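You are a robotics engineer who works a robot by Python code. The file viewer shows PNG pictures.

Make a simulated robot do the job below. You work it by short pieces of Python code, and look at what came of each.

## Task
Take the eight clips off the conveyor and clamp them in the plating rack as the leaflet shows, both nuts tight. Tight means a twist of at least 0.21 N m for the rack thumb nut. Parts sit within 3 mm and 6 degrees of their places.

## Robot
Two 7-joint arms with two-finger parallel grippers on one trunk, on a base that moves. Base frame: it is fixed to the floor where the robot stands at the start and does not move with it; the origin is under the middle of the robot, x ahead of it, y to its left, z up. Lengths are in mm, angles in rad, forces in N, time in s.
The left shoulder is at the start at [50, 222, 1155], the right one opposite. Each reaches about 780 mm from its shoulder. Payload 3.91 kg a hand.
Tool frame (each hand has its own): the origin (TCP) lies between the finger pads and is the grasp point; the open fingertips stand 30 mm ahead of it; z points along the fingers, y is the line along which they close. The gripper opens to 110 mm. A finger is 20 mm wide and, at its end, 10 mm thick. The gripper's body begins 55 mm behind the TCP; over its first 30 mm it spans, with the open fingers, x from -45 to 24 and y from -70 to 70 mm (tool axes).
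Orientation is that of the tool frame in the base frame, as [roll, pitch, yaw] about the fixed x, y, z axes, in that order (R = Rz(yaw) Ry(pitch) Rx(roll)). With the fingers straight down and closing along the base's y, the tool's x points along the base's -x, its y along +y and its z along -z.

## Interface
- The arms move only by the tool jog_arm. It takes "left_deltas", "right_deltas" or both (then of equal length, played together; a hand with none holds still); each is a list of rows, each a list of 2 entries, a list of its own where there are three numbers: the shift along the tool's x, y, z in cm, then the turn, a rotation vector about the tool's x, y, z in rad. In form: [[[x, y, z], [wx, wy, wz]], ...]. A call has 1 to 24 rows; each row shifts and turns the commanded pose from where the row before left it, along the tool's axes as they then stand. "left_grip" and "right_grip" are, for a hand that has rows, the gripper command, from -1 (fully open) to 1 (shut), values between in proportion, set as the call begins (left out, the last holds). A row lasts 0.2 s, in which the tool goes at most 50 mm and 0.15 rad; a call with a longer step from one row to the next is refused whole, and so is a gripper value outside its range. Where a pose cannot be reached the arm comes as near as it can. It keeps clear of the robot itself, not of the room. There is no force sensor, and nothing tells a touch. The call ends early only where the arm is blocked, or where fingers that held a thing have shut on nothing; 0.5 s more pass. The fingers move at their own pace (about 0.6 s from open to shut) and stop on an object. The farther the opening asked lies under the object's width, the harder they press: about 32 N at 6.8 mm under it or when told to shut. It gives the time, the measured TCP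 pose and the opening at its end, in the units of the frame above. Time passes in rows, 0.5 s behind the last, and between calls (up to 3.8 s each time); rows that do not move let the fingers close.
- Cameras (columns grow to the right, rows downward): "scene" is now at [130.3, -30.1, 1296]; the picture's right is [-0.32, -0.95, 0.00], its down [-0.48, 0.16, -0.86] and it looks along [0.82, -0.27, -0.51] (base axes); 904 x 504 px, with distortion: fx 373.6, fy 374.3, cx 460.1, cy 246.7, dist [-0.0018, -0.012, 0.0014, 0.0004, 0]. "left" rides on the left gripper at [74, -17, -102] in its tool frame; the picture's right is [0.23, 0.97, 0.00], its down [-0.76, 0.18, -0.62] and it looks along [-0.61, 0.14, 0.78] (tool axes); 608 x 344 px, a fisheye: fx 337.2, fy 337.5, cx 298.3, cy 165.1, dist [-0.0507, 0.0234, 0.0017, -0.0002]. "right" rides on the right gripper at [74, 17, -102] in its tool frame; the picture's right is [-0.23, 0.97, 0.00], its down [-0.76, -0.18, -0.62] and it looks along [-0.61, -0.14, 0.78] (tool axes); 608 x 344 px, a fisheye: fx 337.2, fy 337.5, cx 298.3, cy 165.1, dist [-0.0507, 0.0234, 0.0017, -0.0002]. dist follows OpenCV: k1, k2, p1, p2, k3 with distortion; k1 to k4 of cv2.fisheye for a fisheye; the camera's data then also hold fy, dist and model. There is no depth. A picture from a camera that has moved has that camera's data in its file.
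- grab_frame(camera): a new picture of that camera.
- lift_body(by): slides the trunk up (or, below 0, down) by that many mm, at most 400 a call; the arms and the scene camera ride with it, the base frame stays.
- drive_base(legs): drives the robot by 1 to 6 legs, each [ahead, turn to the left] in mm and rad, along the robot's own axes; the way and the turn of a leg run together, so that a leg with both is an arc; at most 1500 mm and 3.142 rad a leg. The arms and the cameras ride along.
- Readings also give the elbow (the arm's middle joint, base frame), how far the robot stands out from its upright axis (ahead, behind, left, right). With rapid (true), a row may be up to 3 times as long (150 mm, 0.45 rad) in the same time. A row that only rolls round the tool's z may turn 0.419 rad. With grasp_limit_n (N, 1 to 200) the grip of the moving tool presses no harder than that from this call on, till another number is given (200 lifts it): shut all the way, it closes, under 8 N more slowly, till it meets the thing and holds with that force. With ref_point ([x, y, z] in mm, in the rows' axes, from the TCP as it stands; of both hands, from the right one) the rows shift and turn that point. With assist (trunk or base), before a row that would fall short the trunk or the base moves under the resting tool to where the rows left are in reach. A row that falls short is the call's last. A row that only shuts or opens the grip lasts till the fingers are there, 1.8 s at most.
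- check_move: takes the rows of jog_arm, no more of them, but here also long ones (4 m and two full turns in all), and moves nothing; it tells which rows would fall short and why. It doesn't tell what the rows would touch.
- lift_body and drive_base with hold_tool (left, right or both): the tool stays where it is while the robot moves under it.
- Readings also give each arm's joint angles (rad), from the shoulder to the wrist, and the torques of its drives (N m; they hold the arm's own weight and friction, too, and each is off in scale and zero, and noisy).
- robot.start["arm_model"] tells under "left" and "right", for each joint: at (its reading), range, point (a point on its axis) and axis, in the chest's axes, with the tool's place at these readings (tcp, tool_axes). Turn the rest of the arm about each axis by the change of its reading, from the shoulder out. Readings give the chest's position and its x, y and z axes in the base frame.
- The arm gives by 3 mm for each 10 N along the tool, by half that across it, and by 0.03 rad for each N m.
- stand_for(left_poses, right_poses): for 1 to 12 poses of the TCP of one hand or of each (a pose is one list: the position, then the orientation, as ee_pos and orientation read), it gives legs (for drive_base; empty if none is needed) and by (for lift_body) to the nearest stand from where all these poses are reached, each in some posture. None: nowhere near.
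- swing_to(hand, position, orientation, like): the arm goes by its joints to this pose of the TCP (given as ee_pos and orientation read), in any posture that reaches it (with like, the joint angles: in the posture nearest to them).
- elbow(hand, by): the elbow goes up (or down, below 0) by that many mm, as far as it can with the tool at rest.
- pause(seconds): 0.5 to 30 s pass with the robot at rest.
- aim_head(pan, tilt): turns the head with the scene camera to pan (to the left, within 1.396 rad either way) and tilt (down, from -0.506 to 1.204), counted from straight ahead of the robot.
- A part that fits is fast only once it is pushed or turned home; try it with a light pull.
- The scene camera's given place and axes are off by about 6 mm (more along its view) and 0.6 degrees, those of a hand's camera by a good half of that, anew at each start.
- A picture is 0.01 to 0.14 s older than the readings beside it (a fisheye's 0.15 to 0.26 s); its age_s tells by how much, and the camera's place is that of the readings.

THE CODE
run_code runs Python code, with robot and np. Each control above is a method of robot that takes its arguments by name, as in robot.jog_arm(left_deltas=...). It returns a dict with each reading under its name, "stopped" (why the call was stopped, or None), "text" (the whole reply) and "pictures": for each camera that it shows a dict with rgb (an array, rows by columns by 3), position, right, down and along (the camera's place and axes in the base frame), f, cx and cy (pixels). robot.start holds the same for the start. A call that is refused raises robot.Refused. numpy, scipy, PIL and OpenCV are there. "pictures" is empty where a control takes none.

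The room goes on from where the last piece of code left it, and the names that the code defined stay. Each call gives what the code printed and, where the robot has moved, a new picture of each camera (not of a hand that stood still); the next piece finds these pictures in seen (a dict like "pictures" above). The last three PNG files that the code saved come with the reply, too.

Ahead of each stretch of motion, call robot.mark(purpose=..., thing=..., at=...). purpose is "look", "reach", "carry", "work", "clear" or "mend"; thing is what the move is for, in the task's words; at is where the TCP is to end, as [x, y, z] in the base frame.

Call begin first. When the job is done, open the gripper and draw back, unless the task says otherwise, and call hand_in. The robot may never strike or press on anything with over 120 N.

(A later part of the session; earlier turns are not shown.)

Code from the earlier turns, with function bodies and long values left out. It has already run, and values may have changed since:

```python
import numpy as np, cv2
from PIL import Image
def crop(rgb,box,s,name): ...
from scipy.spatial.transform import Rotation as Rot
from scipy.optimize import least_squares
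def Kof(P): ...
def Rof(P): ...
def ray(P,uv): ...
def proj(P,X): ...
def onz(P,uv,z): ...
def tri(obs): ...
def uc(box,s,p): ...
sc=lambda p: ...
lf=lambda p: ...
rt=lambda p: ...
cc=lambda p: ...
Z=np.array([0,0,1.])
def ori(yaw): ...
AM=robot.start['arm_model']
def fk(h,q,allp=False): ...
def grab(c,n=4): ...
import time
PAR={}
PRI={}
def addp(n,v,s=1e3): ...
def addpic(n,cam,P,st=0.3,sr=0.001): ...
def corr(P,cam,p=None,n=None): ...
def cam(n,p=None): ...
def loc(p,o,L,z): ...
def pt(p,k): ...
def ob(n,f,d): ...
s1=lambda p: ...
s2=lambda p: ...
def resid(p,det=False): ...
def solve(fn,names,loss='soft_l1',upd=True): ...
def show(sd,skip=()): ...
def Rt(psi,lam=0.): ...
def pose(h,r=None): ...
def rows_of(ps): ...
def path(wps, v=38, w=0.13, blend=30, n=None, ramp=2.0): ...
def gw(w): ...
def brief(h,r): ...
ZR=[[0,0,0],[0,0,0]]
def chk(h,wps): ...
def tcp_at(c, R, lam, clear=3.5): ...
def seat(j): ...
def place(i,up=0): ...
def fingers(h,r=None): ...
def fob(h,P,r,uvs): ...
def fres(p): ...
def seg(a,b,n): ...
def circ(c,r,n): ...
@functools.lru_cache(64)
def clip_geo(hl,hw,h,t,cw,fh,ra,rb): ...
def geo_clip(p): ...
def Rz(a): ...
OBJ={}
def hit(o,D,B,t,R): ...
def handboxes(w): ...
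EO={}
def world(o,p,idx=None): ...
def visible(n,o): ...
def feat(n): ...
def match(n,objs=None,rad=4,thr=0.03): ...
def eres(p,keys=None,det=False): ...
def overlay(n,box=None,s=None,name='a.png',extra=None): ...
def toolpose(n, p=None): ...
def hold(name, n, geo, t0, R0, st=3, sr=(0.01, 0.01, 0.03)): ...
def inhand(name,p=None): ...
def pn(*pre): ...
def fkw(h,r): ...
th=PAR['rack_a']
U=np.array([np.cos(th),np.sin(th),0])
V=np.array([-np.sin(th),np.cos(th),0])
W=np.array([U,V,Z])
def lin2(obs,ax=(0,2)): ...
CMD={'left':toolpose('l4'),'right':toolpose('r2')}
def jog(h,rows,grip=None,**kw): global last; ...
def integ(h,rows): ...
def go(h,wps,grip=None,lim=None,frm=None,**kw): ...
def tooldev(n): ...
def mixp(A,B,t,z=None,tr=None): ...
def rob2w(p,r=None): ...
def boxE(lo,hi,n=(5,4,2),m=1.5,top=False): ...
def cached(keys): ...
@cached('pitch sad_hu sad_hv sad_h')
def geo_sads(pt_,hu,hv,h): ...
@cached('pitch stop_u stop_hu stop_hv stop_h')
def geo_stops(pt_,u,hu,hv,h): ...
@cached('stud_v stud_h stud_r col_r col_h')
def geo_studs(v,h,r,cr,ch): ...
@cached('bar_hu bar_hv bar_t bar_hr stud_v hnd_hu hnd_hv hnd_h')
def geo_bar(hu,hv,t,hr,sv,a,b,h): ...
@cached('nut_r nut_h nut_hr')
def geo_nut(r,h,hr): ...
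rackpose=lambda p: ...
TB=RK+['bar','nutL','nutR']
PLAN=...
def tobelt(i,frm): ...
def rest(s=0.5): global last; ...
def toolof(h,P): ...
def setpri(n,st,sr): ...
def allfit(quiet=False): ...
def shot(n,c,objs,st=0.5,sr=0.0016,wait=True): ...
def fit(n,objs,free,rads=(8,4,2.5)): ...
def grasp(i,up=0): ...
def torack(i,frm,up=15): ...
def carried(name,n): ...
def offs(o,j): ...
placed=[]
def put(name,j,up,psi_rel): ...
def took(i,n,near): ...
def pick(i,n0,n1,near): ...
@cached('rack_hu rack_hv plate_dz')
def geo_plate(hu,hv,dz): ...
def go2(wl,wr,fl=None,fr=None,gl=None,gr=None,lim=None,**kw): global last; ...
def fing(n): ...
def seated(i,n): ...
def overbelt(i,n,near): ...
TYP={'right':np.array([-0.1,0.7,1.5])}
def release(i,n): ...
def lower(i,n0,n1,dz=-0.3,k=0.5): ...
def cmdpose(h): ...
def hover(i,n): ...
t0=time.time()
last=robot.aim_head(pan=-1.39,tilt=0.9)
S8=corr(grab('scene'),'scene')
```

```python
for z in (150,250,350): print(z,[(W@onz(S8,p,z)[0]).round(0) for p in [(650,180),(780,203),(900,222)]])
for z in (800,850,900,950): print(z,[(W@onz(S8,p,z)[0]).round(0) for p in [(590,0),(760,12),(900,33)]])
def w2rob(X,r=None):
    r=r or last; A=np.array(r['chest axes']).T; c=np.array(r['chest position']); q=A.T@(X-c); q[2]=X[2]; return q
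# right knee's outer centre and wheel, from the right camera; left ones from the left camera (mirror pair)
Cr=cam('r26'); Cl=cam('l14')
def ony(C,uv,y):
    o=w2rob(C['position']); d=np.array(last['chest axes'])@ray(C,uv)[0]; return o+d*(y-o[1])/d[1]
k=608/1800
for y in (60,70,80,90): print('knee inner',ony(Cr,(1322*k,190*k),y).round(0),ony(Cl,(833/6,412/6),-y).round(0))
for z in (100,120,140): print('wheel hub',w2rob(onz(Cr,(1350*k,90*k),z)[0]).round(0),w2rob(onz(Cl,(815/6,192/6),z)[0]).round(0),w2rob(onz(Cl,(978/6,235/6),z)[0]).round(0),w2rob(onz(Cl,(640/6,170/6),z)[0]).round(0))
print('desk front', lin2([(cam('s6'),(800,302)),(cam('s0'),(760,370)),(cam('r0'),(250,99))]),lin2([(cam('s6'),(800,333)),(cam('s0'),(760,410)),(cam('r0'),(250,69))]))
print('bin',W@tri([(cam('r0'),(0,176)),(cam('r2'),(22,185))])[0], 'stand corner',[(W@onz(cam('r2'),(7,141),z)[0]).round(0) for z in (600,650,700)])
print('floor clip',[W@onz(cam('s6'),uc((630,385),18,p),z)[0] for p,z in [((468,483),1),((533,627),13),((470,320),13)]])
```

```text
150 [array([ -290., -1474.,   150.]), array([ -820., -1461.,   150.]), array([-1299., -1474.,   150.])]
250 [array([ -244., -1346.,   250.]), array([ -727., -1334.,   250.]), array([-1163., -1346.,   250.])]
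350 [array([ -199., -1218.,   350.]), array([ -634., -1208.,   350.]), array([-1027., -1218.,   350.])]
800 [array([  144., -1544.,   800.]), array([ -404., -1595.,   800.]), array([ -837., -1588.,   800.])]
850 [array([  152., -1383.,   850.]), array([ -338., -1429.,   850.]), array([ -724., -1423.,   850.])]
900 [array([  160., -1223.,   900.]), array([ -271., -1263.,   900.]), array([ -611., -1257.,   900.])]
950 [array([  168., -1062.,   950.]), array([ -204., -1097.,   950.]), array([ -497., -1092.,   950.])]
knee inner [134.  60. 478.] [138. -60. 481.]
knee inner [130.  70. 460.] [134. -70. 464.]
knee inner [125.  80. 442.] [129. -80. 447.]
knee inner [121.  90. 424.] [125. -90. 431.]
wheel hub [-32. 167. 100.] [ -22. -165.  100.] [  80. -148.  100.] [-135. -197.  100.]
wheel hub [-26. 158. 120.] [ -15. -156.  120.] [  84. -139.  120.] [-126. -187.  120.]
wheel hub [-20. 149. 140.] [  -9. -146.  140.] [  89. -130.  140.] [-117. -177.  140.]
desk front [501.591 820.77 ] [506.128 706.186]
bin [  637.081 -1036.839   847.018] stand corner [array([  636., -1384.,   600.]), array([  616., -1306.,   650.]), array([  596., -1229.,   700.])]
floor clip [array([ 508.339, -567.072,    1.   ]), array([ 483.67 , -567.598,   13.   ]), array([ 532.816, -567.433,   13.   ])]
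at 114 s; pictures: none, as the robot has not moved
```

```python
FC=W.T@np.array([508.3,-567.4,0])
robot.mark(purpose='mend',thing='dropped clip',at=[float(FC[0]),float(FC[1]),32])
last=robot.aim_head(pan=0.0,tilt=1.0)
last=robot.drive_base(legs=[[-296,0],[0,th-1.222+0.178]]); print(last['text']); rest()
S9=corr(grab('scene'),'scene'); uv=proj(S9,FC)[0]; print(uv); crop(S9['rgb'],(int(uv[0])-40,int(uv[1])-30,int(uv[0])+40,int(uv[1])+30),12,'a.png')
```

```text
time_s: 121.0
left_ee_pos: [160.5, -283.8, 1009.3]
left_orientation: [-3.141, -0.005, 0.403]
left_width: 44.4
left_joint angles: [1.52, 1.162, -1.347, 2.192, 1.658, -1.73, -0.229]
left_joint torques: [11.19, 1.14, 6.94, -1.6, -0.07, 0.32, -0.04]
left_elbow: [378.8, -99.8, 1151.2]
right_ee_pos: [-342.8, -313.9, 1039.5]
right_orientation: [3.14, -0.001, 2.906]
right_width: 44.2
right_joint angles: [1.429, 1.145, -1.117, 2.239, 1.731, -1.861, -0.134]
right_joint torques: [6.47, 0.7, 5.74, -0.69, -0.06, -0.06, -0.01]
right_elbow: [-589.8, -195.8, 1143.8]
trunk travel left (down, up): [-397.0, 85.0]
robot x, y, heading: [-126.7, 38.5, -1.473]
stands out: [409.0, 293.0, 552.0, 553.0]
chest position: [-126.1, 38.3, 1154.0]
chest axes: [[0.0953, -0.9955, 0.0001], [0.9955, 0.0953, 0.0001], [-0.0001, 0.0001, 1.0]]
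head pan, tilt: [0.0, 0.998]
[350.277 283.348]
at 122 s; pictures: scene, right, left, a.png
```

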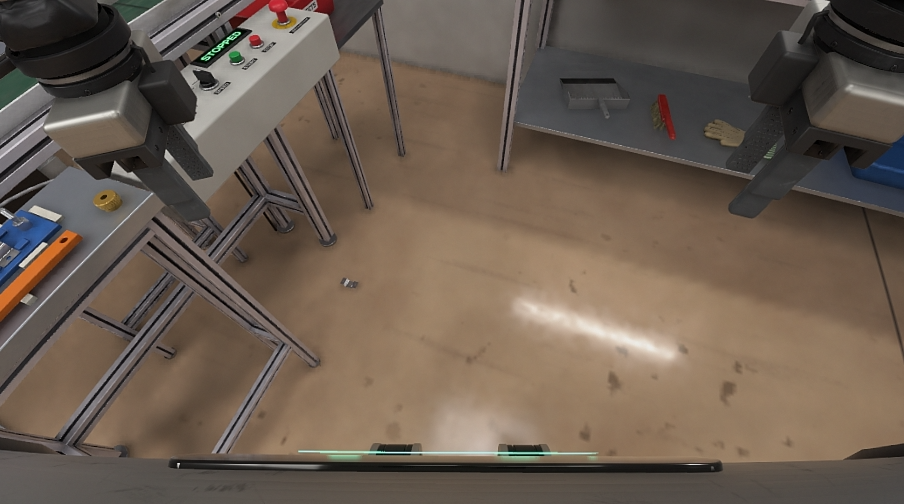

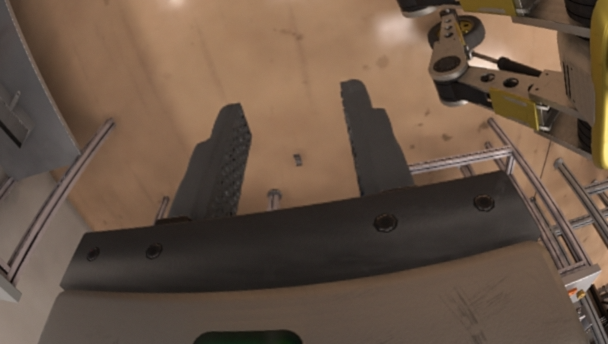

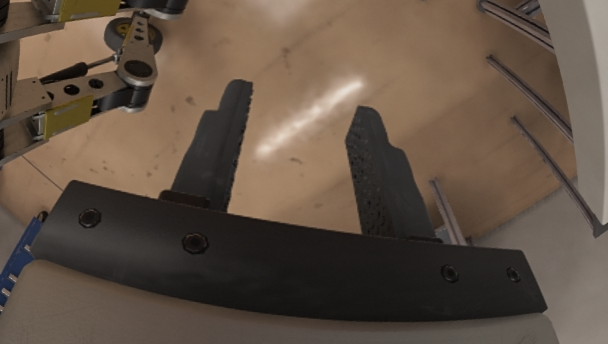

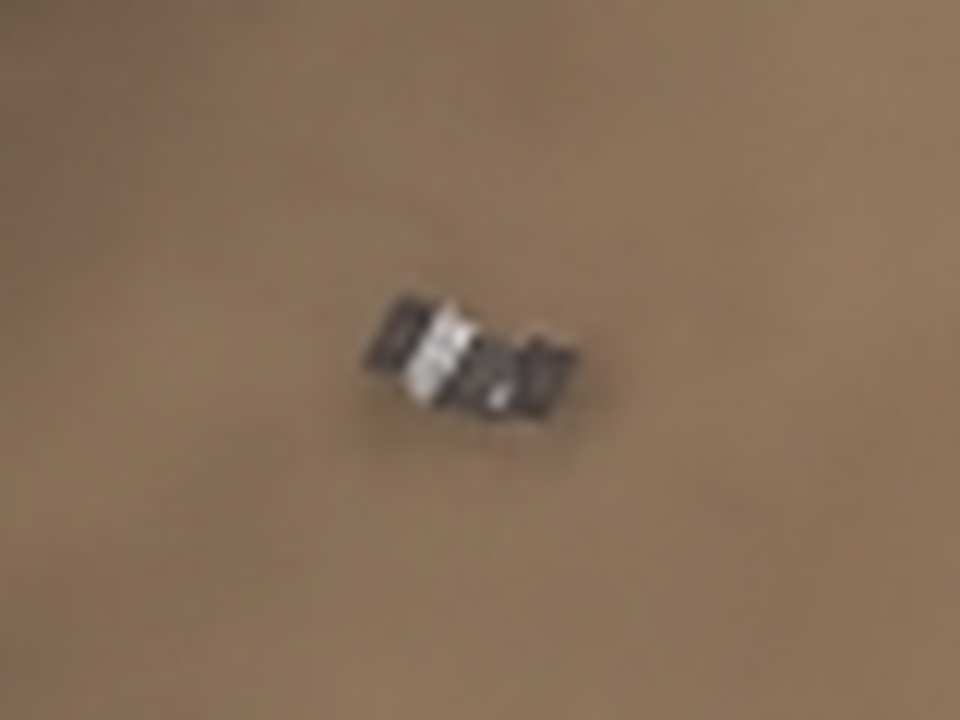

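```python
def ik(h,p,R,q0,wq=1.0):
    rg=np.array(AM[h]['range']); q0=np.array(q0,float)
    def f(q):
        a,B=fk(h,q); return np.r_[a-p,300*Rot.from_matrix(B@R.T).as_rotvec(),wq*(q-q0)]
    s=least_squares(f,np.clip(q0,rg[:,0]+.02,rg[:,1]-.02),bounds=(rg[:,0]+.01,rg[:,1]-.01)); return s.x,np.linalg.norm(s.fun[:6])
def heading(r=None): r=r or last; a=r['chest axes'][0]; return np.arctan2(a[1],a[0])
print('clip in robot frame',w2rob(FC),'bench leg',W@onz(S9,(503,170),0)[0], w2rob(onz(S9,(503,170),0)[0]))
psi_r=th-heading()-np.pi; print(psi_r)
qnow=np.array(last['left_joint angles'])
for ps_ in (psi_r,psi_r+np.pi):
  for q3 in (-0.9,-0.4,0):
    qh,e=ik('left',np.array([130,285,-735.]),Rt(ps_),[0,0.2,q3,0.8,0,-0.5,0],np.array([1,1,5,1,1,1,.1]))
    qg,e2=ik('left',np.array([115,400,32-757.]),Rt(ps_),qh)
    print(round(ps_,2),qh.round(2),round(e,2),fk('left',qh,True)[2][3].round(0),'|',qg.round(2),round(e2,2),fk('left',qg,True)[2][3].round(0))
```

```text
clip in robot frame [752.762 415.846   0.   ] bench leg [  122.456 -1322.467     0.   ] [1339.482 -196.358    0.   ]
-1.90503414567355
-1.91 [-0.1   0.43 -0.9   0.81  0.45 -0.44 -1.36] 0.01 [  35.  333. -277.] | [-0.11  0.57 -0.83  0.65  1.11 -0.32 -2.06] 0.04 [  36.  370. -259.]
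-1.91 [-0.22  0.28 -0.4   0.81  0.34 -0.51 -1.75] 0.0 [   5.  298. -285.] | [-0.2   0.44 -0.33  0.65  0.86 -0.45 -2.29] 0.02 [  15.  343. -270.]
-1.91 [-0.25  0.12  0.    0.81  0.22 -0.56 -2.07] 0.0 [  -5.  259. -291.] | [-0.22  0.31  0.08  0.65  0.65 -0.55 -2.49] 0.01 [   9.  315. -281.]
1.24 [-0.1   0.43 -0.9   0.81  0.45 -0.44  1.78] 0.01 [  35.  333. -277.] | [-0.11  0.57 -0.83  0.65  1.11 -0.32  1.08] 0.04 [  36.  369. -259.]
1.24 [-0.22  0.28 -0.4   0.81  0.34 -0.51  1.39] 0.0 [   5.  297. -285.] | [-0.2   0.44 -0.32  0.65  0.86 -0.45  0.85] 0.02 [  15.  343. -270.]
1.24 [-0.25  0.12  0.    0.81  0.22 -0.56  1.07] 0.0 [  -5.  259. -291.] | [-0.22  0.31  0.08  0.65  0.65 -0.55  0.65] 0.01 [   9.  315. -281.]
at 122 s; pictures: none, as the robot has not moved
```

```python
qh,e=ik('left',np.array([120,295,-735.]),Rt(psi_r),[0,0.2,-0.3,0.8,0,-0.5,0],np.array([1,1,5,1,1,1,.1])); print(qh)
Ach=np.array(last['chest axes']).T; cp=np.array(last['chest position']); umax=0
for t in np.linspace(0,1,9):
    p,R,pts=fk('left',qnow+(qh-qnow)*t,True); Pw=[W@(cp+Ach@x) for x in (p+30*R[:,2],p+R@[74,-17,-102],pts[3])]; print(p.round(0),[x.round(0) for x in Pw]); umax=max(umax,max(x[0] for x in Pw if x[2]<1100 or x is Pw[0]))
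print(umax); assert umax<390
Rh=Ach@Rt(psi_r)
last=robot.swing_to(hand='left',position=(cp+Ach@np.array([120,295,-735.])).tolist(),orientation=Rot.from_matrix(Rh).as_euler('xyz').tolist(),like=qh.tolist()); print(last['text'])
```

```text
[-0.254  0.264 -0.297  0.807  0.351 -0.509 -1.856]
[ 348.  254. -146.] [array([ 223., -238.,  978.]), array([ 272., -181., 1110.]), array([ 390.,   -9., 1151.])]
[ 412.  230. -180.] [array([ 218., -311.,  945.]), array([ 284., -242., 1063.]), array([ 382.,  -37., 1116.])]
[ 467.  214. -227.] [array([ 219., -371.,  899.]), array([ 297., -293., 1004.]), array([ 368.,  -54., 1072.])]
[ 504.  211. -291.] [array([ 228., -410.,  836.]), array([ 310., -326.,  932.]), array([ 346.,  -59., 1022.])]
[ 516.  221. -374.] [array([ 242., -419.,  753.]), array([ 324., -331.,  847.]), array([317., -48., 973.])]
[ 490.  242. -473.] [array([ 254., -388.,  653.]), array([ 333., -303.,  752.]), array([282., -24., 928.])]
[ 417.  267. -579.] [array([ 256., -308.,  547.]), array([ 330., -235.,  657.]), array([240.,  12., 894.])]
[ 292.  287. -673.] [array([ 236., -180.,  451.]), array([ 308., -129.,  575.]), array([194.,  58., 874.])]
[ 120.  295. -735.] [array([187.,  -9., 389.]), array([261.,   8., 521.]), array([145., 108., 870.])]
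368.02943658016835
time_s: 125.4
left_ee_pos: [179.3, -52.7, 418.7]
left_orientation: [3.139, 0.001, -0.235]
left_width: 44.4
left_joint angles: [-0.246, 0.278, -0.339, 0.796, 0.372, -0.496, -1.829]
left_joint torques: [1.38, 3.65, 0.33, 0.66, -0.02, 0.28, 0.04]
left_elbow: [170.4, 71.0, 872.6]
right_ee_pos: [-342.8, -313.8, 1039.4]
right_orientation: [3.14, -0.001, 2.905]
right_width: 44.2
right_joint angles: [1.429, 1.145, -1.117, 2.239, 1.731, -1.861, -0.134]
right_joint torques: [6.97, 0.19, 5.73, -0.67, 0.0, -0.19, 0.04]
right_elbow: [-589.8, -195.8, 1143.8]
trunk travel left (down, up): [-397.0, 85.0]
robot x, y, heading: [-126.7, 38.4, -1.475]
stands out: [391.0, 293.0, 395.0, 553.0]
chest position: [-125.9, 38.2, 1153.9]
chest axes: [[0.095, -0.9955, 0.0], [0.9955, 0.095, 0.0], [0.0, 0.0, 1.0]]
head pan, tilt: [0.0, 0.998]
at 125 s; pictures: scene, left
```

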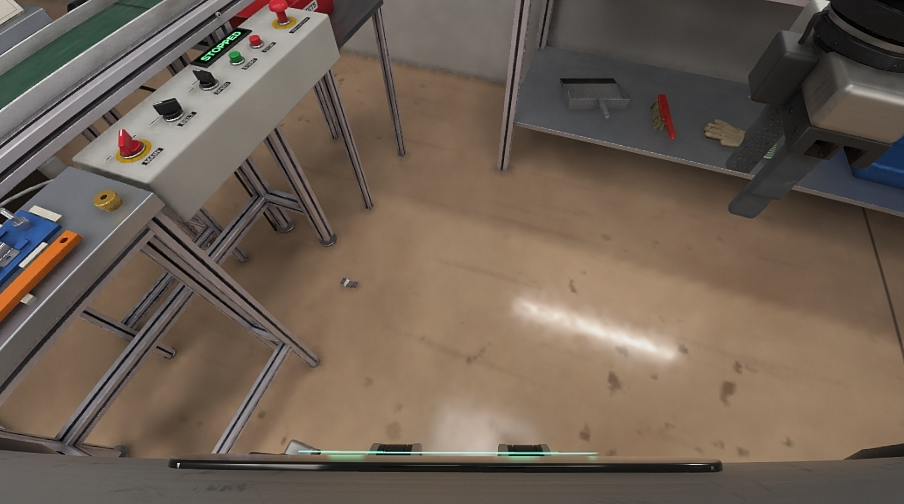

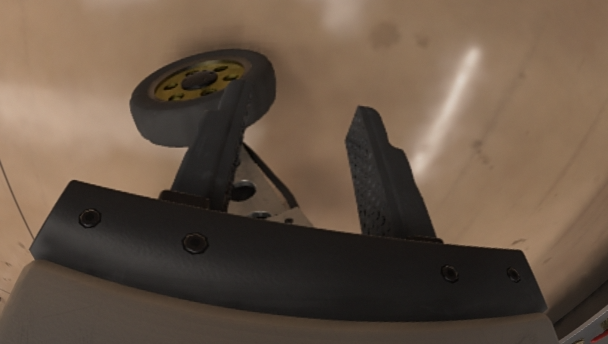

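```python
last=robot.drive_base(legs=[[650,0.03]]); print(last['text']); rest()
print('clip',w2rob(FC)); 
p,R=pose('left'); print('tcp',W@p,'cam',W@(p+R@[74,-17,-102]),'elbow',W@np.array(last['left_elbow']),'shoulder',W@rob2w((50,222,1154)))
```

```text
time_s: 128.9
left_ee_pos: [251.9, -701.3, 419.7]
left_orientation: [-3.142, 0.002, -0.216]
left_width: 44.4
left_joint angles: [-0.243, 0.279, -0.344, 0.796, 0.374, -0.496, -1.833]
left_joint torques: [0.88, 2.92, 0.64, 0.43, -0.02, 0.34, -0.05]
left_elbow: [238.4, -582.3, 870.3]
right_ee_pos: [-262.5, -976.4, 1040.5]
right_orientation: [3.139, 0.0, 2.931]
right_width: 44.2
right_joint angles: [1.429, 1.145, -1.117, 2.239, 1.733, -1.861, -0.134]
right_joint torques: [6.96, 0.24, 5.56, -0.62, 0.0, -0.15, 0.05]
right_elbow: [-515.8, -862.7, 1145.4]
trunk travel left (down, up): [-397.0, 85.0]
robot x, y, heading: [-56.8, -618.8, -1.445]
stands out: [392.0, 293.0, 395.0, 553.0]
chest position: [-55.7, -619.0, 1156.6]
chest axes: [[0.1204, -0.9927, -0.0009], [0.9927, 0.1204, 0.0], [0.0001, -0.0009, 1.0]]
head pan, tilt: [0.0, 0.998]
clip [103.952 404.266   0.   ]
tcp [ 410.293 -620.381  419.2  ] cam [ 483.877 -601.514  521.173] elbow [ 370.853 -509.672  871.2  ] shoulder [ 318.652 -580.969 1154.   ]
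at 129 s; pictures: scene, right, left
```

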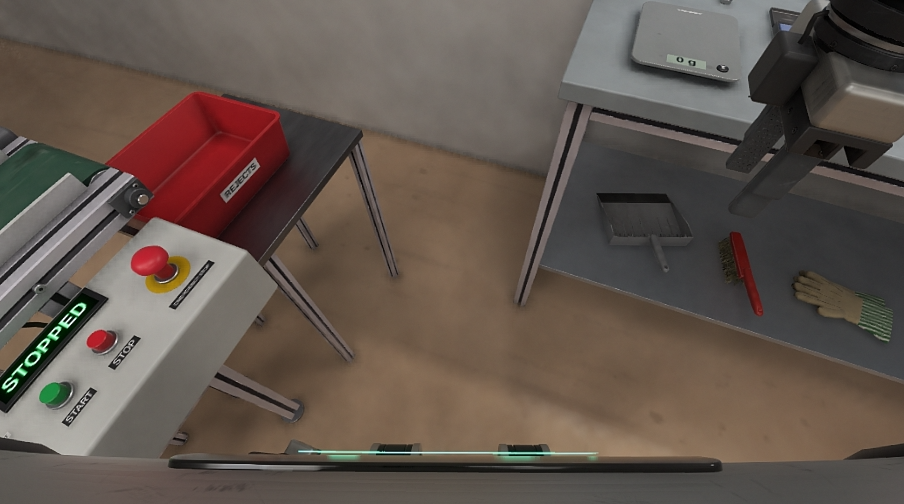

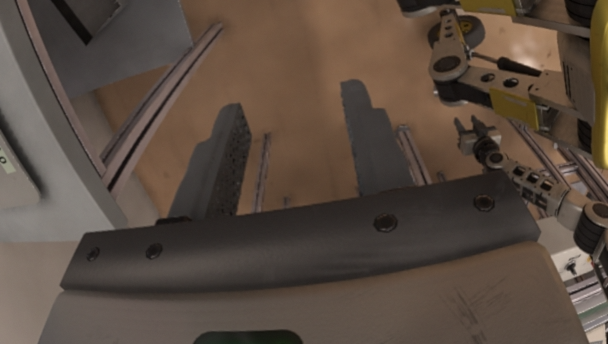

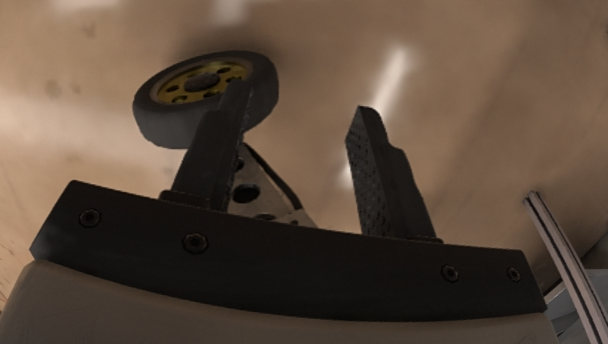

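```python
last=robot.lift_body(by=-290); print(last['text'])
print('clip',w2rob(FC)); 
p,R=pose('left'); print('tcp',W@p,'cam',W@(p+R@[74,-17,-102]),'elbow',W@np.array(last['left_elbow']),'shoulder',W@rob2w((50,222,last['chest position'][2])))
left_dn=last['trunk travel left (down, up)'][0]
Bf=(FC-U*14+Z*(30+50-left_dn),Rt(th-np.pi)); chk('left',[Bf])
```

```text
time_s: 130.5
left_ee_pos: [253.3, -699.9, 381.2]
left_orientation: [3.14, 0.0, -0.216]
left_width: 44.4
left_joint angles: [-0.244, 0.281, -0.346, 0.798, 0.372, -0.496, -1.829]
left_joint torques: [1.94, 3.01, 0.15, 0.15, 0.04, 0.39, -0.11]
left_elbow: [243.8, -581.9, 833.1]
left hand out of reach, approached as far as the arm can: row 1 (row 1: the arm would meet the robot's body; short by 252.0 mm and 0.0 rad)
right_ee_pos: [-263.0, -975.6, 1001.6]
right_orientation: [3.141, 0.0, 2.931]
right_width: 44.2
right_joint angles: [1.429, 1.145, -1.117, 2.239, 1.731, -1.861, -0.134]
right_joint torques: [6.43, 0.59, 5.53, -0.62, -0.1, -0.04, -0.02]
right_elbow: [-513.7, -862.6, 1104.4]
trunk travel left (down, up): [-359.0, 124.0]
robot x, y, heading: [-57.7, -614.1, -1.446]
stands out: [391.0, 293.0, 395.0, 553.0]
chest position: [-55.2, -618.3, 1118.1]
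chest axes: [[0.1204, -0.9927, 0.0], [0.9927, 0.1204, 0.0], [0.0, 0.0, 1.0]]
head pan, tilt: [0.0, 0.998]
clip [102.873 405.217   0.   ]
tcp [ 411.848 -620.002  381.2  ] cam [ 485.432 -601.135  483.173] elbow [ 374.673 -507.608  833.1  ] shoulder [ 318.183 -582.421 1118.1  ]
every row is in reach
at 131 s; pictures: scene, right, left
```

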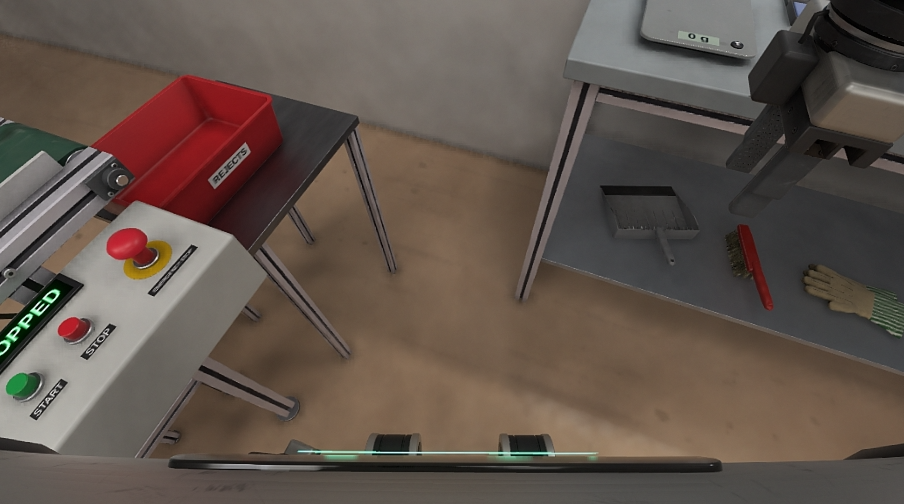

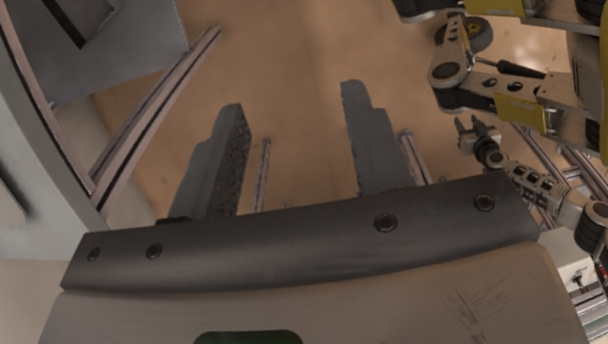

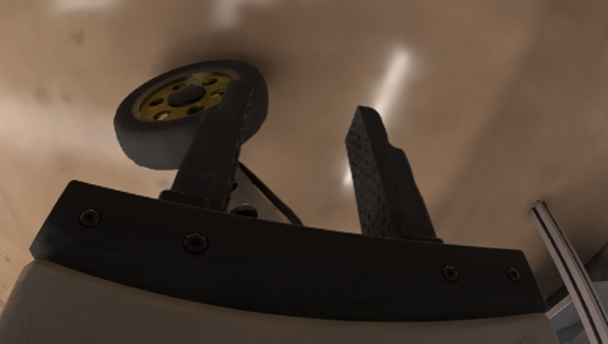

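```python
A=pose('left'); CMD['left']=A; B=(A[0]+U*70+V*25-Z*8,Rt(th-np.pi,-0.2)); chk('left',[B])
go('left',[B],v=22)
eu=W@np.array(last['left_elbow']); print('elbow',eu,'wrist',W@(pose('left')[0]-190*pose('left')[1][:,2]))
assert eu[0]<420
last=robot.lift_body(by=-240); print(last['text'])
p,R=pose('left'); print('tcp',W@p,'elbow',W@np.array(last['left_elbow']),'shoulder',W@rob2w((50,222,last['chest position'][2])))
```

```text
every row is in reach
left t 132.2 pos [326.4, -694.2, 371.5] ori [3.14, -0.193, -0.236] w 44.4 q [-0.18, 0.288, -0.276, 0.59, 0.089, -0.328, -1.679] tq [2.05, 4.57, 0.75, 0.18, -0.05, 0.26, -0.11] elbow [248.4, -600.9, 832.5] chest [-55.2, -618.3, 1118.0] STOP: None
   reading-cmd [-0.3 -2.2 -1.7] [-0.002  0.007  0.003]
   rows 6 reading-target [-0.3 -2.2 -1.7] [-0.002  0.007  0.003]
elbow [ 383.642 -524.978  832.5  ] wrist [ 445.075 -596.962  557.972]
time_s: 135.7
left_ee_pos: [326.2, -694.0, 131.6]
left_orientation: [3.14, -0.193, -0.236]
left_width: 44.4
left_joint angles: [-0.182, 0.279, -0.248, 0.588, 0.086, -0.328, -1.705]
left_joint torques: [2.34, 3.98, 0.65, -0.5, -0.09, 0.45, -0.06]
left_elbow: [246.9, -596.6, 591.7]
right_ee_pos: [-263.1, -974.2, 762.7]
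right_orientation: [3.141, 0.0, 2.931]
right_width: 44.2
right_joint angles: [1.429, 1.145, -1.115, 2.239, 1.733, -1.862, -0.133]
right_joint torques: [6.65, 0.49, 5.4, -0.27, -0.12, -0.07, -0.01]
right_elbow: [-513.5, -865.0, 867.9]
trunk travel left (down, up): [-119.0, 364.0]
robot x, y, heading: [-57.7, -614.1, -1.446]
stands out: [391.0, 293.0, 446.0, 553.0]
chest position: [-54.9, -617.6, 876.4]
chest axes: [[0.1204, -0.9927, 0.0], [0.9927, 0.1204, 0.0], [0.0, 0.0, 1.0]]
head pan, tilt: [0.0, 0.998]
tcp [ 481.277 -597.005  131.6  ] elbow [ 381.166 -521.156  591.7  ] shoulder [ 318.308 -581.67   876.4  ]
at 136 s; pictures: scene, right, left
```

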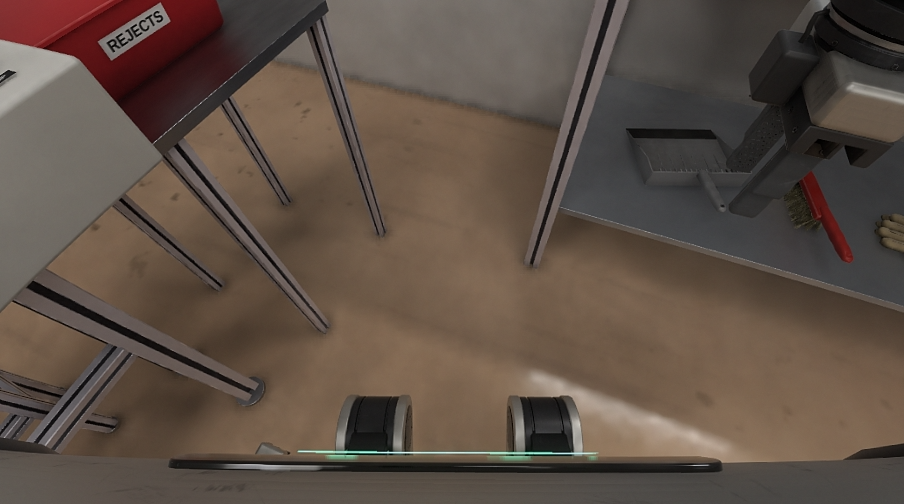

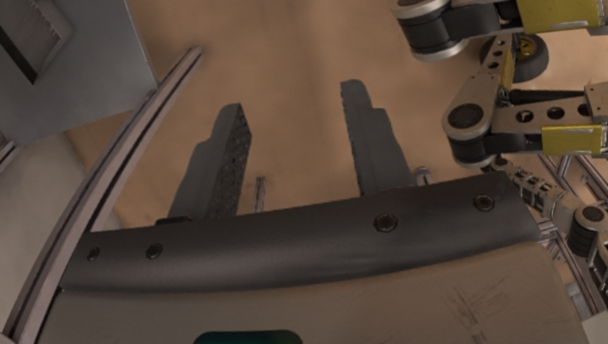

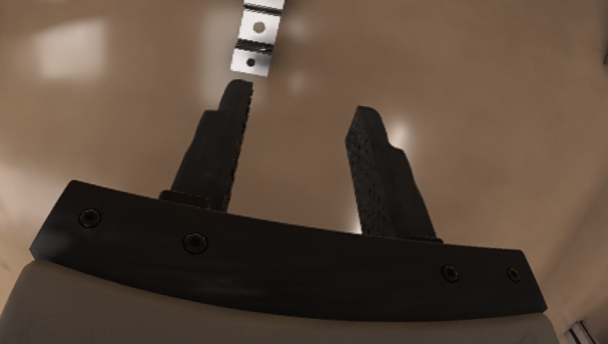

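```python
def geo_clip_in(p): return clip_geo(p['clip_hl'],p['clip_hw'],p['clip_h'],p['clip_t'],p['clip_cw']-1.2,p['clip_fh'],p['clip_ra'],p['clip_rb'])
FLIP=np.diag([1,-1,-1.])
OBJ['fc']=(geo_clip_in,lambda p:(np.array([p['fc_x'],p['fc_y'],p['fc_z']]),Rz(p['fc_a'])@FLIP))
shot('l15','left',['fc']); C=cam('l15')
c0_=onz(C,(259,27.5),1.2)[0]; c1_=onz(C,(250.5,62),13.7)[0]; print(W@c0_,W@c1_)
addp('fc_x',c0_[0]);addp('fc_y',c0_[1]);addp('fc_z',13.7,0.5);addp('fc_a',np.arctan2(*(c0_-c1_)[1::-1]))
fit('l15',['fc'],['fc'],(5,3,2)); overlay('l15',(190,0,390,130),s=6)
assert np.median(np.abs(eres(PAR,[('l15','fc')])))<0.8
def fgrasp(up,lam=-0.08,off=-14):
    R=Rt(PAR['fc_a']-np.pi,lam); return tcp_at(loc(PAR,'fc',[off,0,0],PAR['fc_z']-13.7),R,lam,1.8)+Z*up,R
go('left',[fgrasp(112+24)],frm=toolpose('l15'),v=20)
print('elbow',W@np.array(last['left_elbow']))
last=robot.lift_body(by=-112); print(last['text'])
shot('l16','left',['fc']); fit('l16',['fc'],['fc','l16'],(8,4,2)); tooldev('l16'); overlay('l16',(170,0,430,170),s=6,name='b.png')
```

```text
[ 510.194 -566.393    1.2  ] [ 486.447 -566.281   13.7  ]
[(('l15', 'fc'), 91, 0.21)]
   fc_x=361.977 fc_y=-670.229 fc_z=13.671 fc_a=-0.233
left t 138.1 pos [346.7, -668.2, 169.3] ori [3.136, -0.082, -0.234] w 44.4 q [-0.361, 0.483, -0.346, 0.916, 0.499, -0.45, -1.869] tq [0.77, 6.01, 1.4, 0.03, -0.08, 0.24, 0.01] elbow [294.6, -548.9, 621.9] chest [-54.9, -617.6, 876.3] STOP: None
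   reading-cmd [  -0.2   -3.4 -240.6] [-0.006  0.006  0.001]
   rows 5 reading-target [ 0.5 -1.5  0.8] [-0.006 -0.002 -0.002]
elbow [ 416.213 -463.516  621.9  ]
time_s: 140.1
left_ee_pos: [346.7, -667.8, 58.0]
left_orientation: [3.136, -0.082, -0.234]
left_width: 44.4
left_joint angles: [-0.365, 0.485, -0.342, 0.922, 0.497, -0.454, -1.868]
left_joint torques: [0.86, 5.5, 1.24, -0.13, -0.01, 0.43, -0.11]
left_elbow: [293.2, -548.3, 508.6]
right_ee_pos: [-262.3, -975.1, 651.0]
right_orientation: [3.141, 0.0, 2.931]
right_width: 44.2
right_joint angles: [1.435, 1.145, -1.121, 2.239, 1.735, -1.862, -0.133]
right_joint torques: [6.43, -0.39, 5.34, -0.51, -0.09, -0.04, 0.02]
right_elbow: [-511.9, -863.0, 754.6]
trunk travel left (down, up): [-7.0, 476.0]
robot x, y, heading: [-57.7, -614.1, -1.446]
stands out: [391.0, 293.0, 484.0, 552.0]
chest position: [-54.8, -618.6, 764.0]
chest axes: [[0.1204, -0.9927, 0.0], [0.9927, 0.1204, 0.0], [0.0, 0.0, 1.0]]
head pan, tilt: [0.0, 0.998]
[(('l16', 'fc'), 127, 0.26)]
   fc_x=361.319 fc_y=-670.569 fc_z=13.514 fc_a=-0.235 l16_t0=0.004 l16_r0=0.000 l16_t1=0.104 l16_r1=-0.000 l16_t2=-0.154 l16_r2=-0.000
l16 true tip - reading [0.04 0.02 0.17] rot [ 0. -0.  0.]
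l16 true tip - cmd [  -0.47   -3.06 -351.9 ] rot [-0.005  0.006  0.002]
at 141 s; pictures: scene, right, left, a.png, b.png
```

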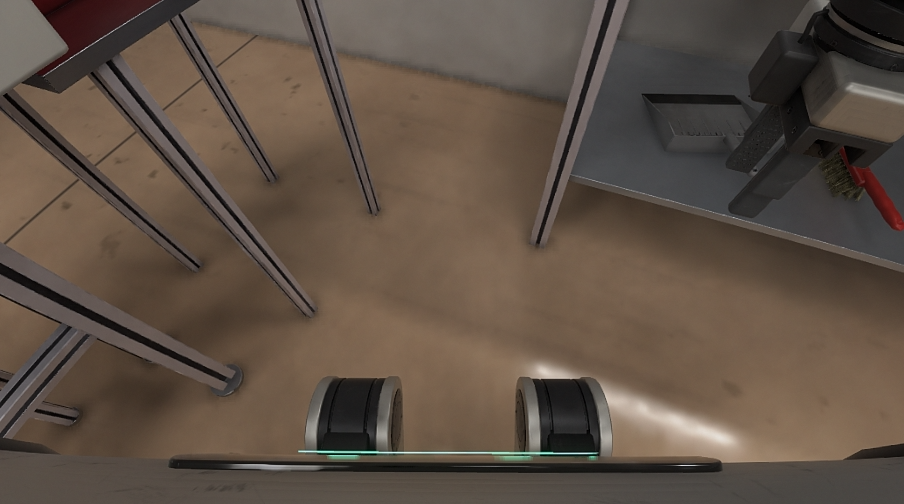

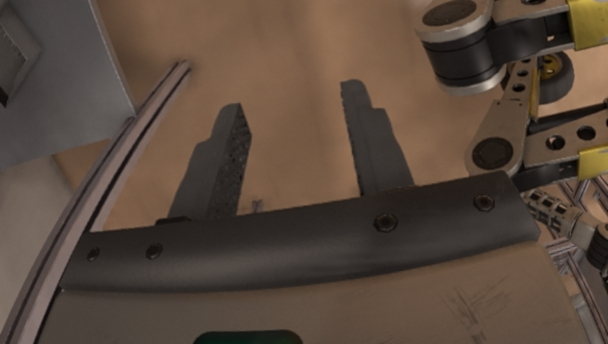

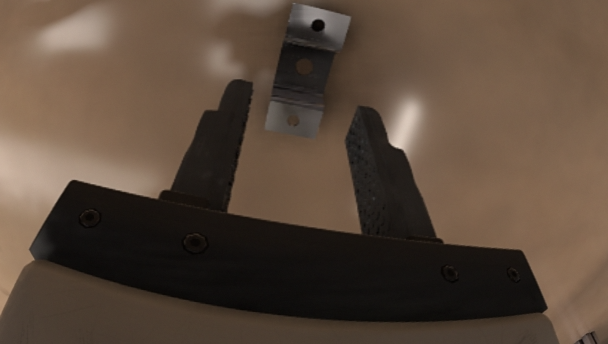

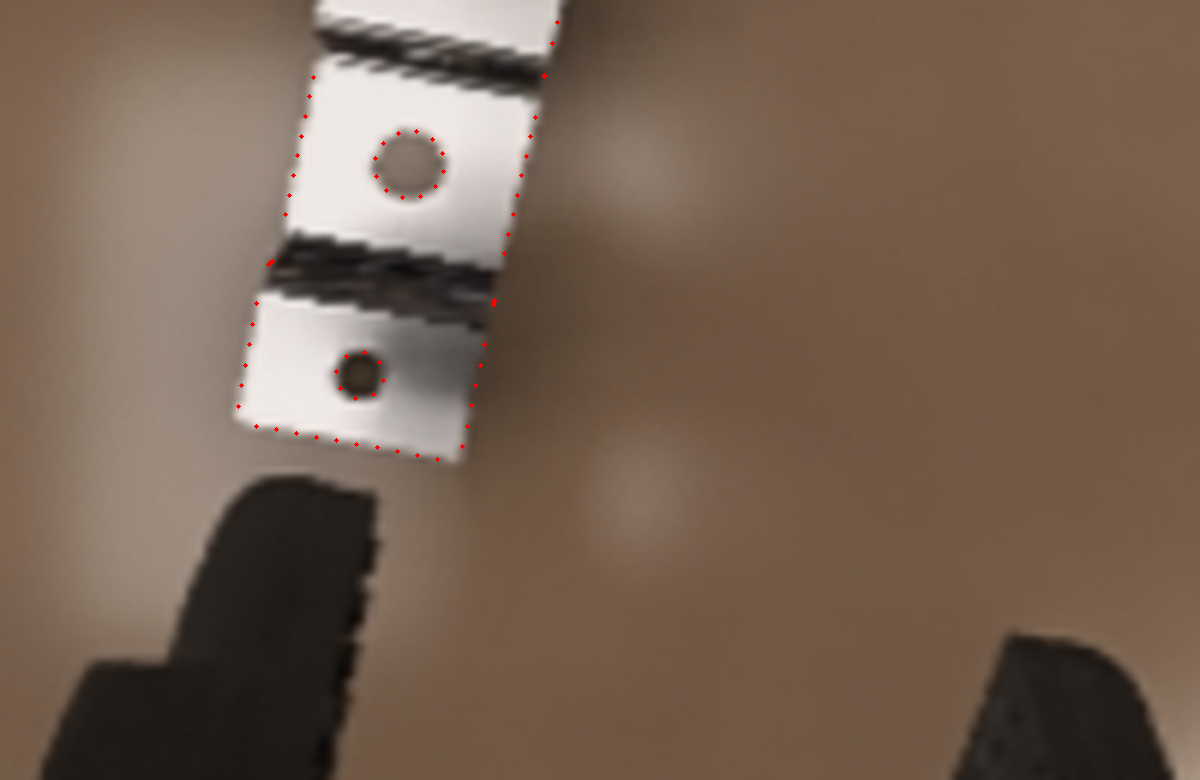

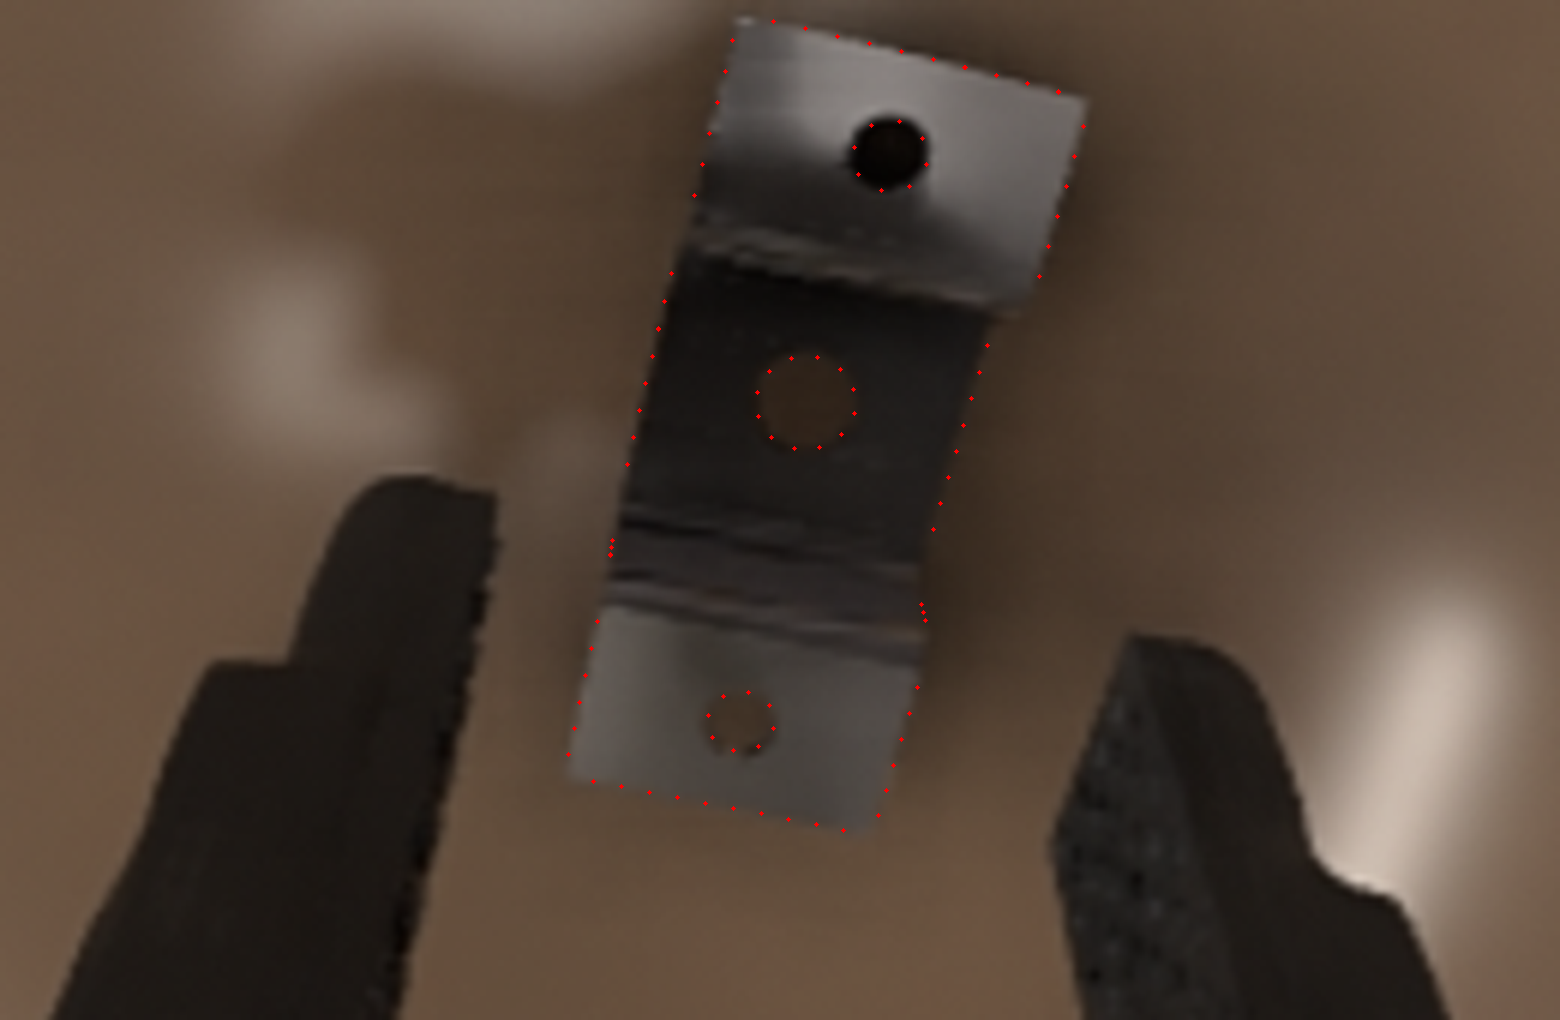

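```python
CMD['left']=toolpose('l16'); chk('left',[fgrasp(0)])
go('left',[fgrasp(0)],frm=toolpose('l16'),v=12,grip=38)
jog('left',[ZR],grip=0,grasp_limit_n=7)
if last['left_width']>26.5: rest(0.8)
I0=grab('left'); A=pose('left')
go('left',[(A[0]+Z*15,A[1])],v=10); rest(0.5); I1=grab('left'); rest(4); I2=grab('left'); brief('left',last)
Image.fromarray((255*(np.concatenate([I['img'][10:190,230:380] for I in (I0,I1,I2)],1)/255)**0.6).astype(np.uint8)).resize((1800,720),Image.LANCZOS).save('b.png')
```

```text
every row is in reach
left t 141.8 pos [346.3, -666.2, 32.9] ori [-3.136, -0.081, -0.234] w 38.3 q [-0.232, 0.428, -0.424, 0.663, 0.627, -0.344, -1.997] tq [1.19, 5.73, 1.36, -0.44, -0.17, 0.41, 0.01] elbow [286.5, -582.1, 493.3] chest [-54.8, -618.6, 764.0] STOP: None
   reading-cmd [0.2 0.7 0.6] [ 0.006 -0.001  0.002]
   rows 5 reading-target [0.2 0.7 0.6] [ 0.006 -0.001  0.002]
left t 143.2 pos [345.2, -667.5, 31.7] ori [-3.136, -0.081, -0.234] w 25.5 q [-0.23, 0.428, -0.424, 0.663, 0.625, -0.346, -1.997] tq [1.72, 5.64, 1.12, -0.58, -0.06, 0.37, -0.03] elbow [286.5, -582.1, 493.3] chest [-54.8, -618.6, 764.0] STOP: None
   reading-cmd [-0.6 -0.8 -0.6] [ 0.006 -0.001  0.002]
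left t 144.5 pos [347.1, -666.0, 47.4] ori [-3.136, -0.083, -0.234] w 25.8 q [-0.311, 0.468, -0.38, 0.826, 0.536, -0.419, -1.901] tq [1.14, 5.46, 1.03, -0.39, 0.0, 0.42, -0.08] elbow [292.1, -561.0, 503.6] chest [-54.8, -618.6, 764.0] STOP: None
   reading-cmd [0.9 1.  0.1] [ 0.006 -0.003  0.002]
   rows 4 reading-target [1.5 1.9 0.7] [ 0.    -0.002  0.   ]
left t 149.0 pos [346.5, -667.4, 47.3] ori [-3.135, -0.081, -0.233] w 25.8 q [-0.311, 0.466, -0.382, 0.826, 0.538, -0.417, -1.902] tq [0.79, 5.99, 1.32, -0.18, -0.07, 0.35, -0.01] elbow [292.1, -561.0, 503.6] chest [-54.8, -618.6, 764.0] STOP: None
at 149 s; pictures: scene, left, b.png
```

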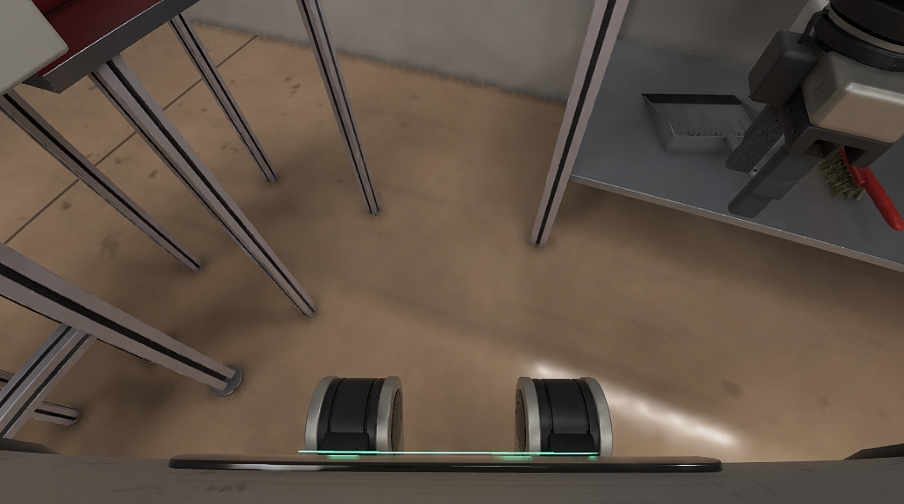

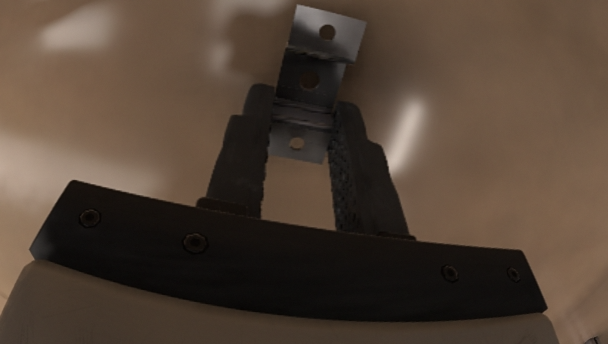

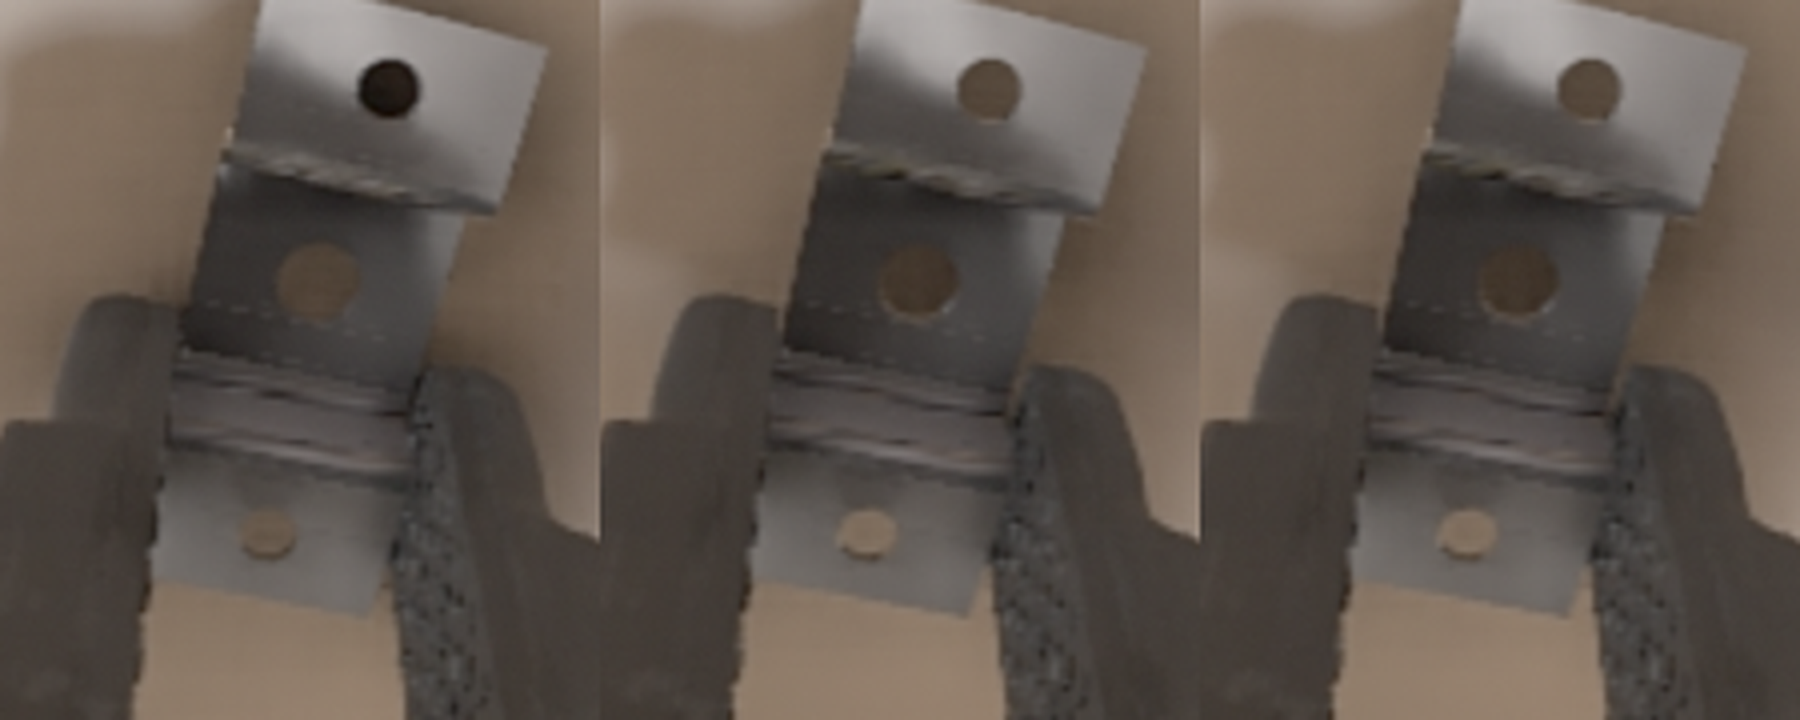

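```python
shot('l17','left',[],wait=False); t,R=toolpose('l17'); tc,Rc=OBJ['fc'][1](PAR); a=R.T@(tc+Z*15-t); a[1]=0
hold('hf','l17',geo_clip_in,a,R.T@Rc,st=(1.5,1,0.7),sr=(0.01,0.01,0.01)); fit('l17',['hf'],['hf'],(5,3,2)); print(inhand('hf'))
A=pose('left'); B=(W.T@np.array([474,-590,54.]),Rt(th-np.pi,-0.2)); r=chk('left',[B]); assert 'every row' in r['text']
robot.mark(purpose='mend',thing='dropped clip',at=(seat(2)+Z*32).tolist())
go('left',[B],v=15)
eu=W@np.array(last['left_elbow']); print('elbow',eu,'wrist',W@(pose('left')[0]-190*pose('left')[1][:,2]))
assert eu[0]<405
last=robot.lift_body(by=390); print(last['text'])
```

```text
[(('l17', 'hf'), 93, 0.26)]
   hf_t0=2.289 hf_r0=0.002 hf_t1=0.240 hf_r1=-0.008 hf_t2=0.075 hf_r2=-0.002
(array([15.494,  0.246, 20.212]), array([[ 0.996, -0.   , -0.087],
       [ 0.   ,  1.   ,  0.004],
       [ 0.087, -0.004,  0.996]]))
every row is in reach
left t 150.8 pos [320.2, -683.9, 53.1] ori [-3.139, -0.205, -0.25] w 25.8 q [-0.361, 0.4, -0.365, 0.965, 0.028, -0.501, -1.477] tq [-0.3, 5.18, 1.66, 0.61, -0.01, 0.21, -0.03] elbow [270.8, -549.7, 500.4] chest [-54.8, -618.6, 763.6] STOP: None
   reading-cmd [-0.2  0.8 -1.1] [ 0.009 -0.006 -0.007]
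   rows 5 reading-target [-0.9  1.4 -0.9] [ 0.003 -0.005 -0.01 ]
elbow [ 393.279 -469.93   500.4  ] wrist [ 434.375 -588.684  239.121]
time_s: 155.9
left_ee_pos: [319.5, -683.4, 443.7]
left_orientation: [-3.139, -0.203, -0.25]
left_width: 25.8
left_joint angles: [-0.356, 0.396, -0.363, 0.953, 0.03, -0.494, -1.48]
left_joint torques: [0.71, 5.07, 1.21, 0.74, -0.2, 0.23, 0.02]
left_elbow: [269.9, -547.1, 887.8]
right_ee_pos: [-261.5, -974.6, 1038.1]
right_orientation: [3.141, 0.0, 2.931]
right_width: 44.2
right_joint angles: [1.428, 1.145, -1.121, 2.241, 1.728, -1.859, -0.134]
right_joint torques: [6.99, 0.03, 5.79, -1.07, 0.05, -0.19, 0.0]
right_elbow: [-512.9, -862.8, 1145.8]
trunk travel left (down, up): [-397.0, 86.0]
robot x, y, heading: [-57.7, -614.1, -1.446]
stands out: [391.0, 293.0, 439.0, 552.0]
chest position: [-54.5, -617.8, 1156.0]
chest axes: [[0.1204, -0.9927, 0.0001], [0.9927, 0.1204, 0.0], [0.0, 0.0001, 1.0]]
head pan, tilt: [0.0, 0.998]
at 156 s; pictures: scene, right, left
```

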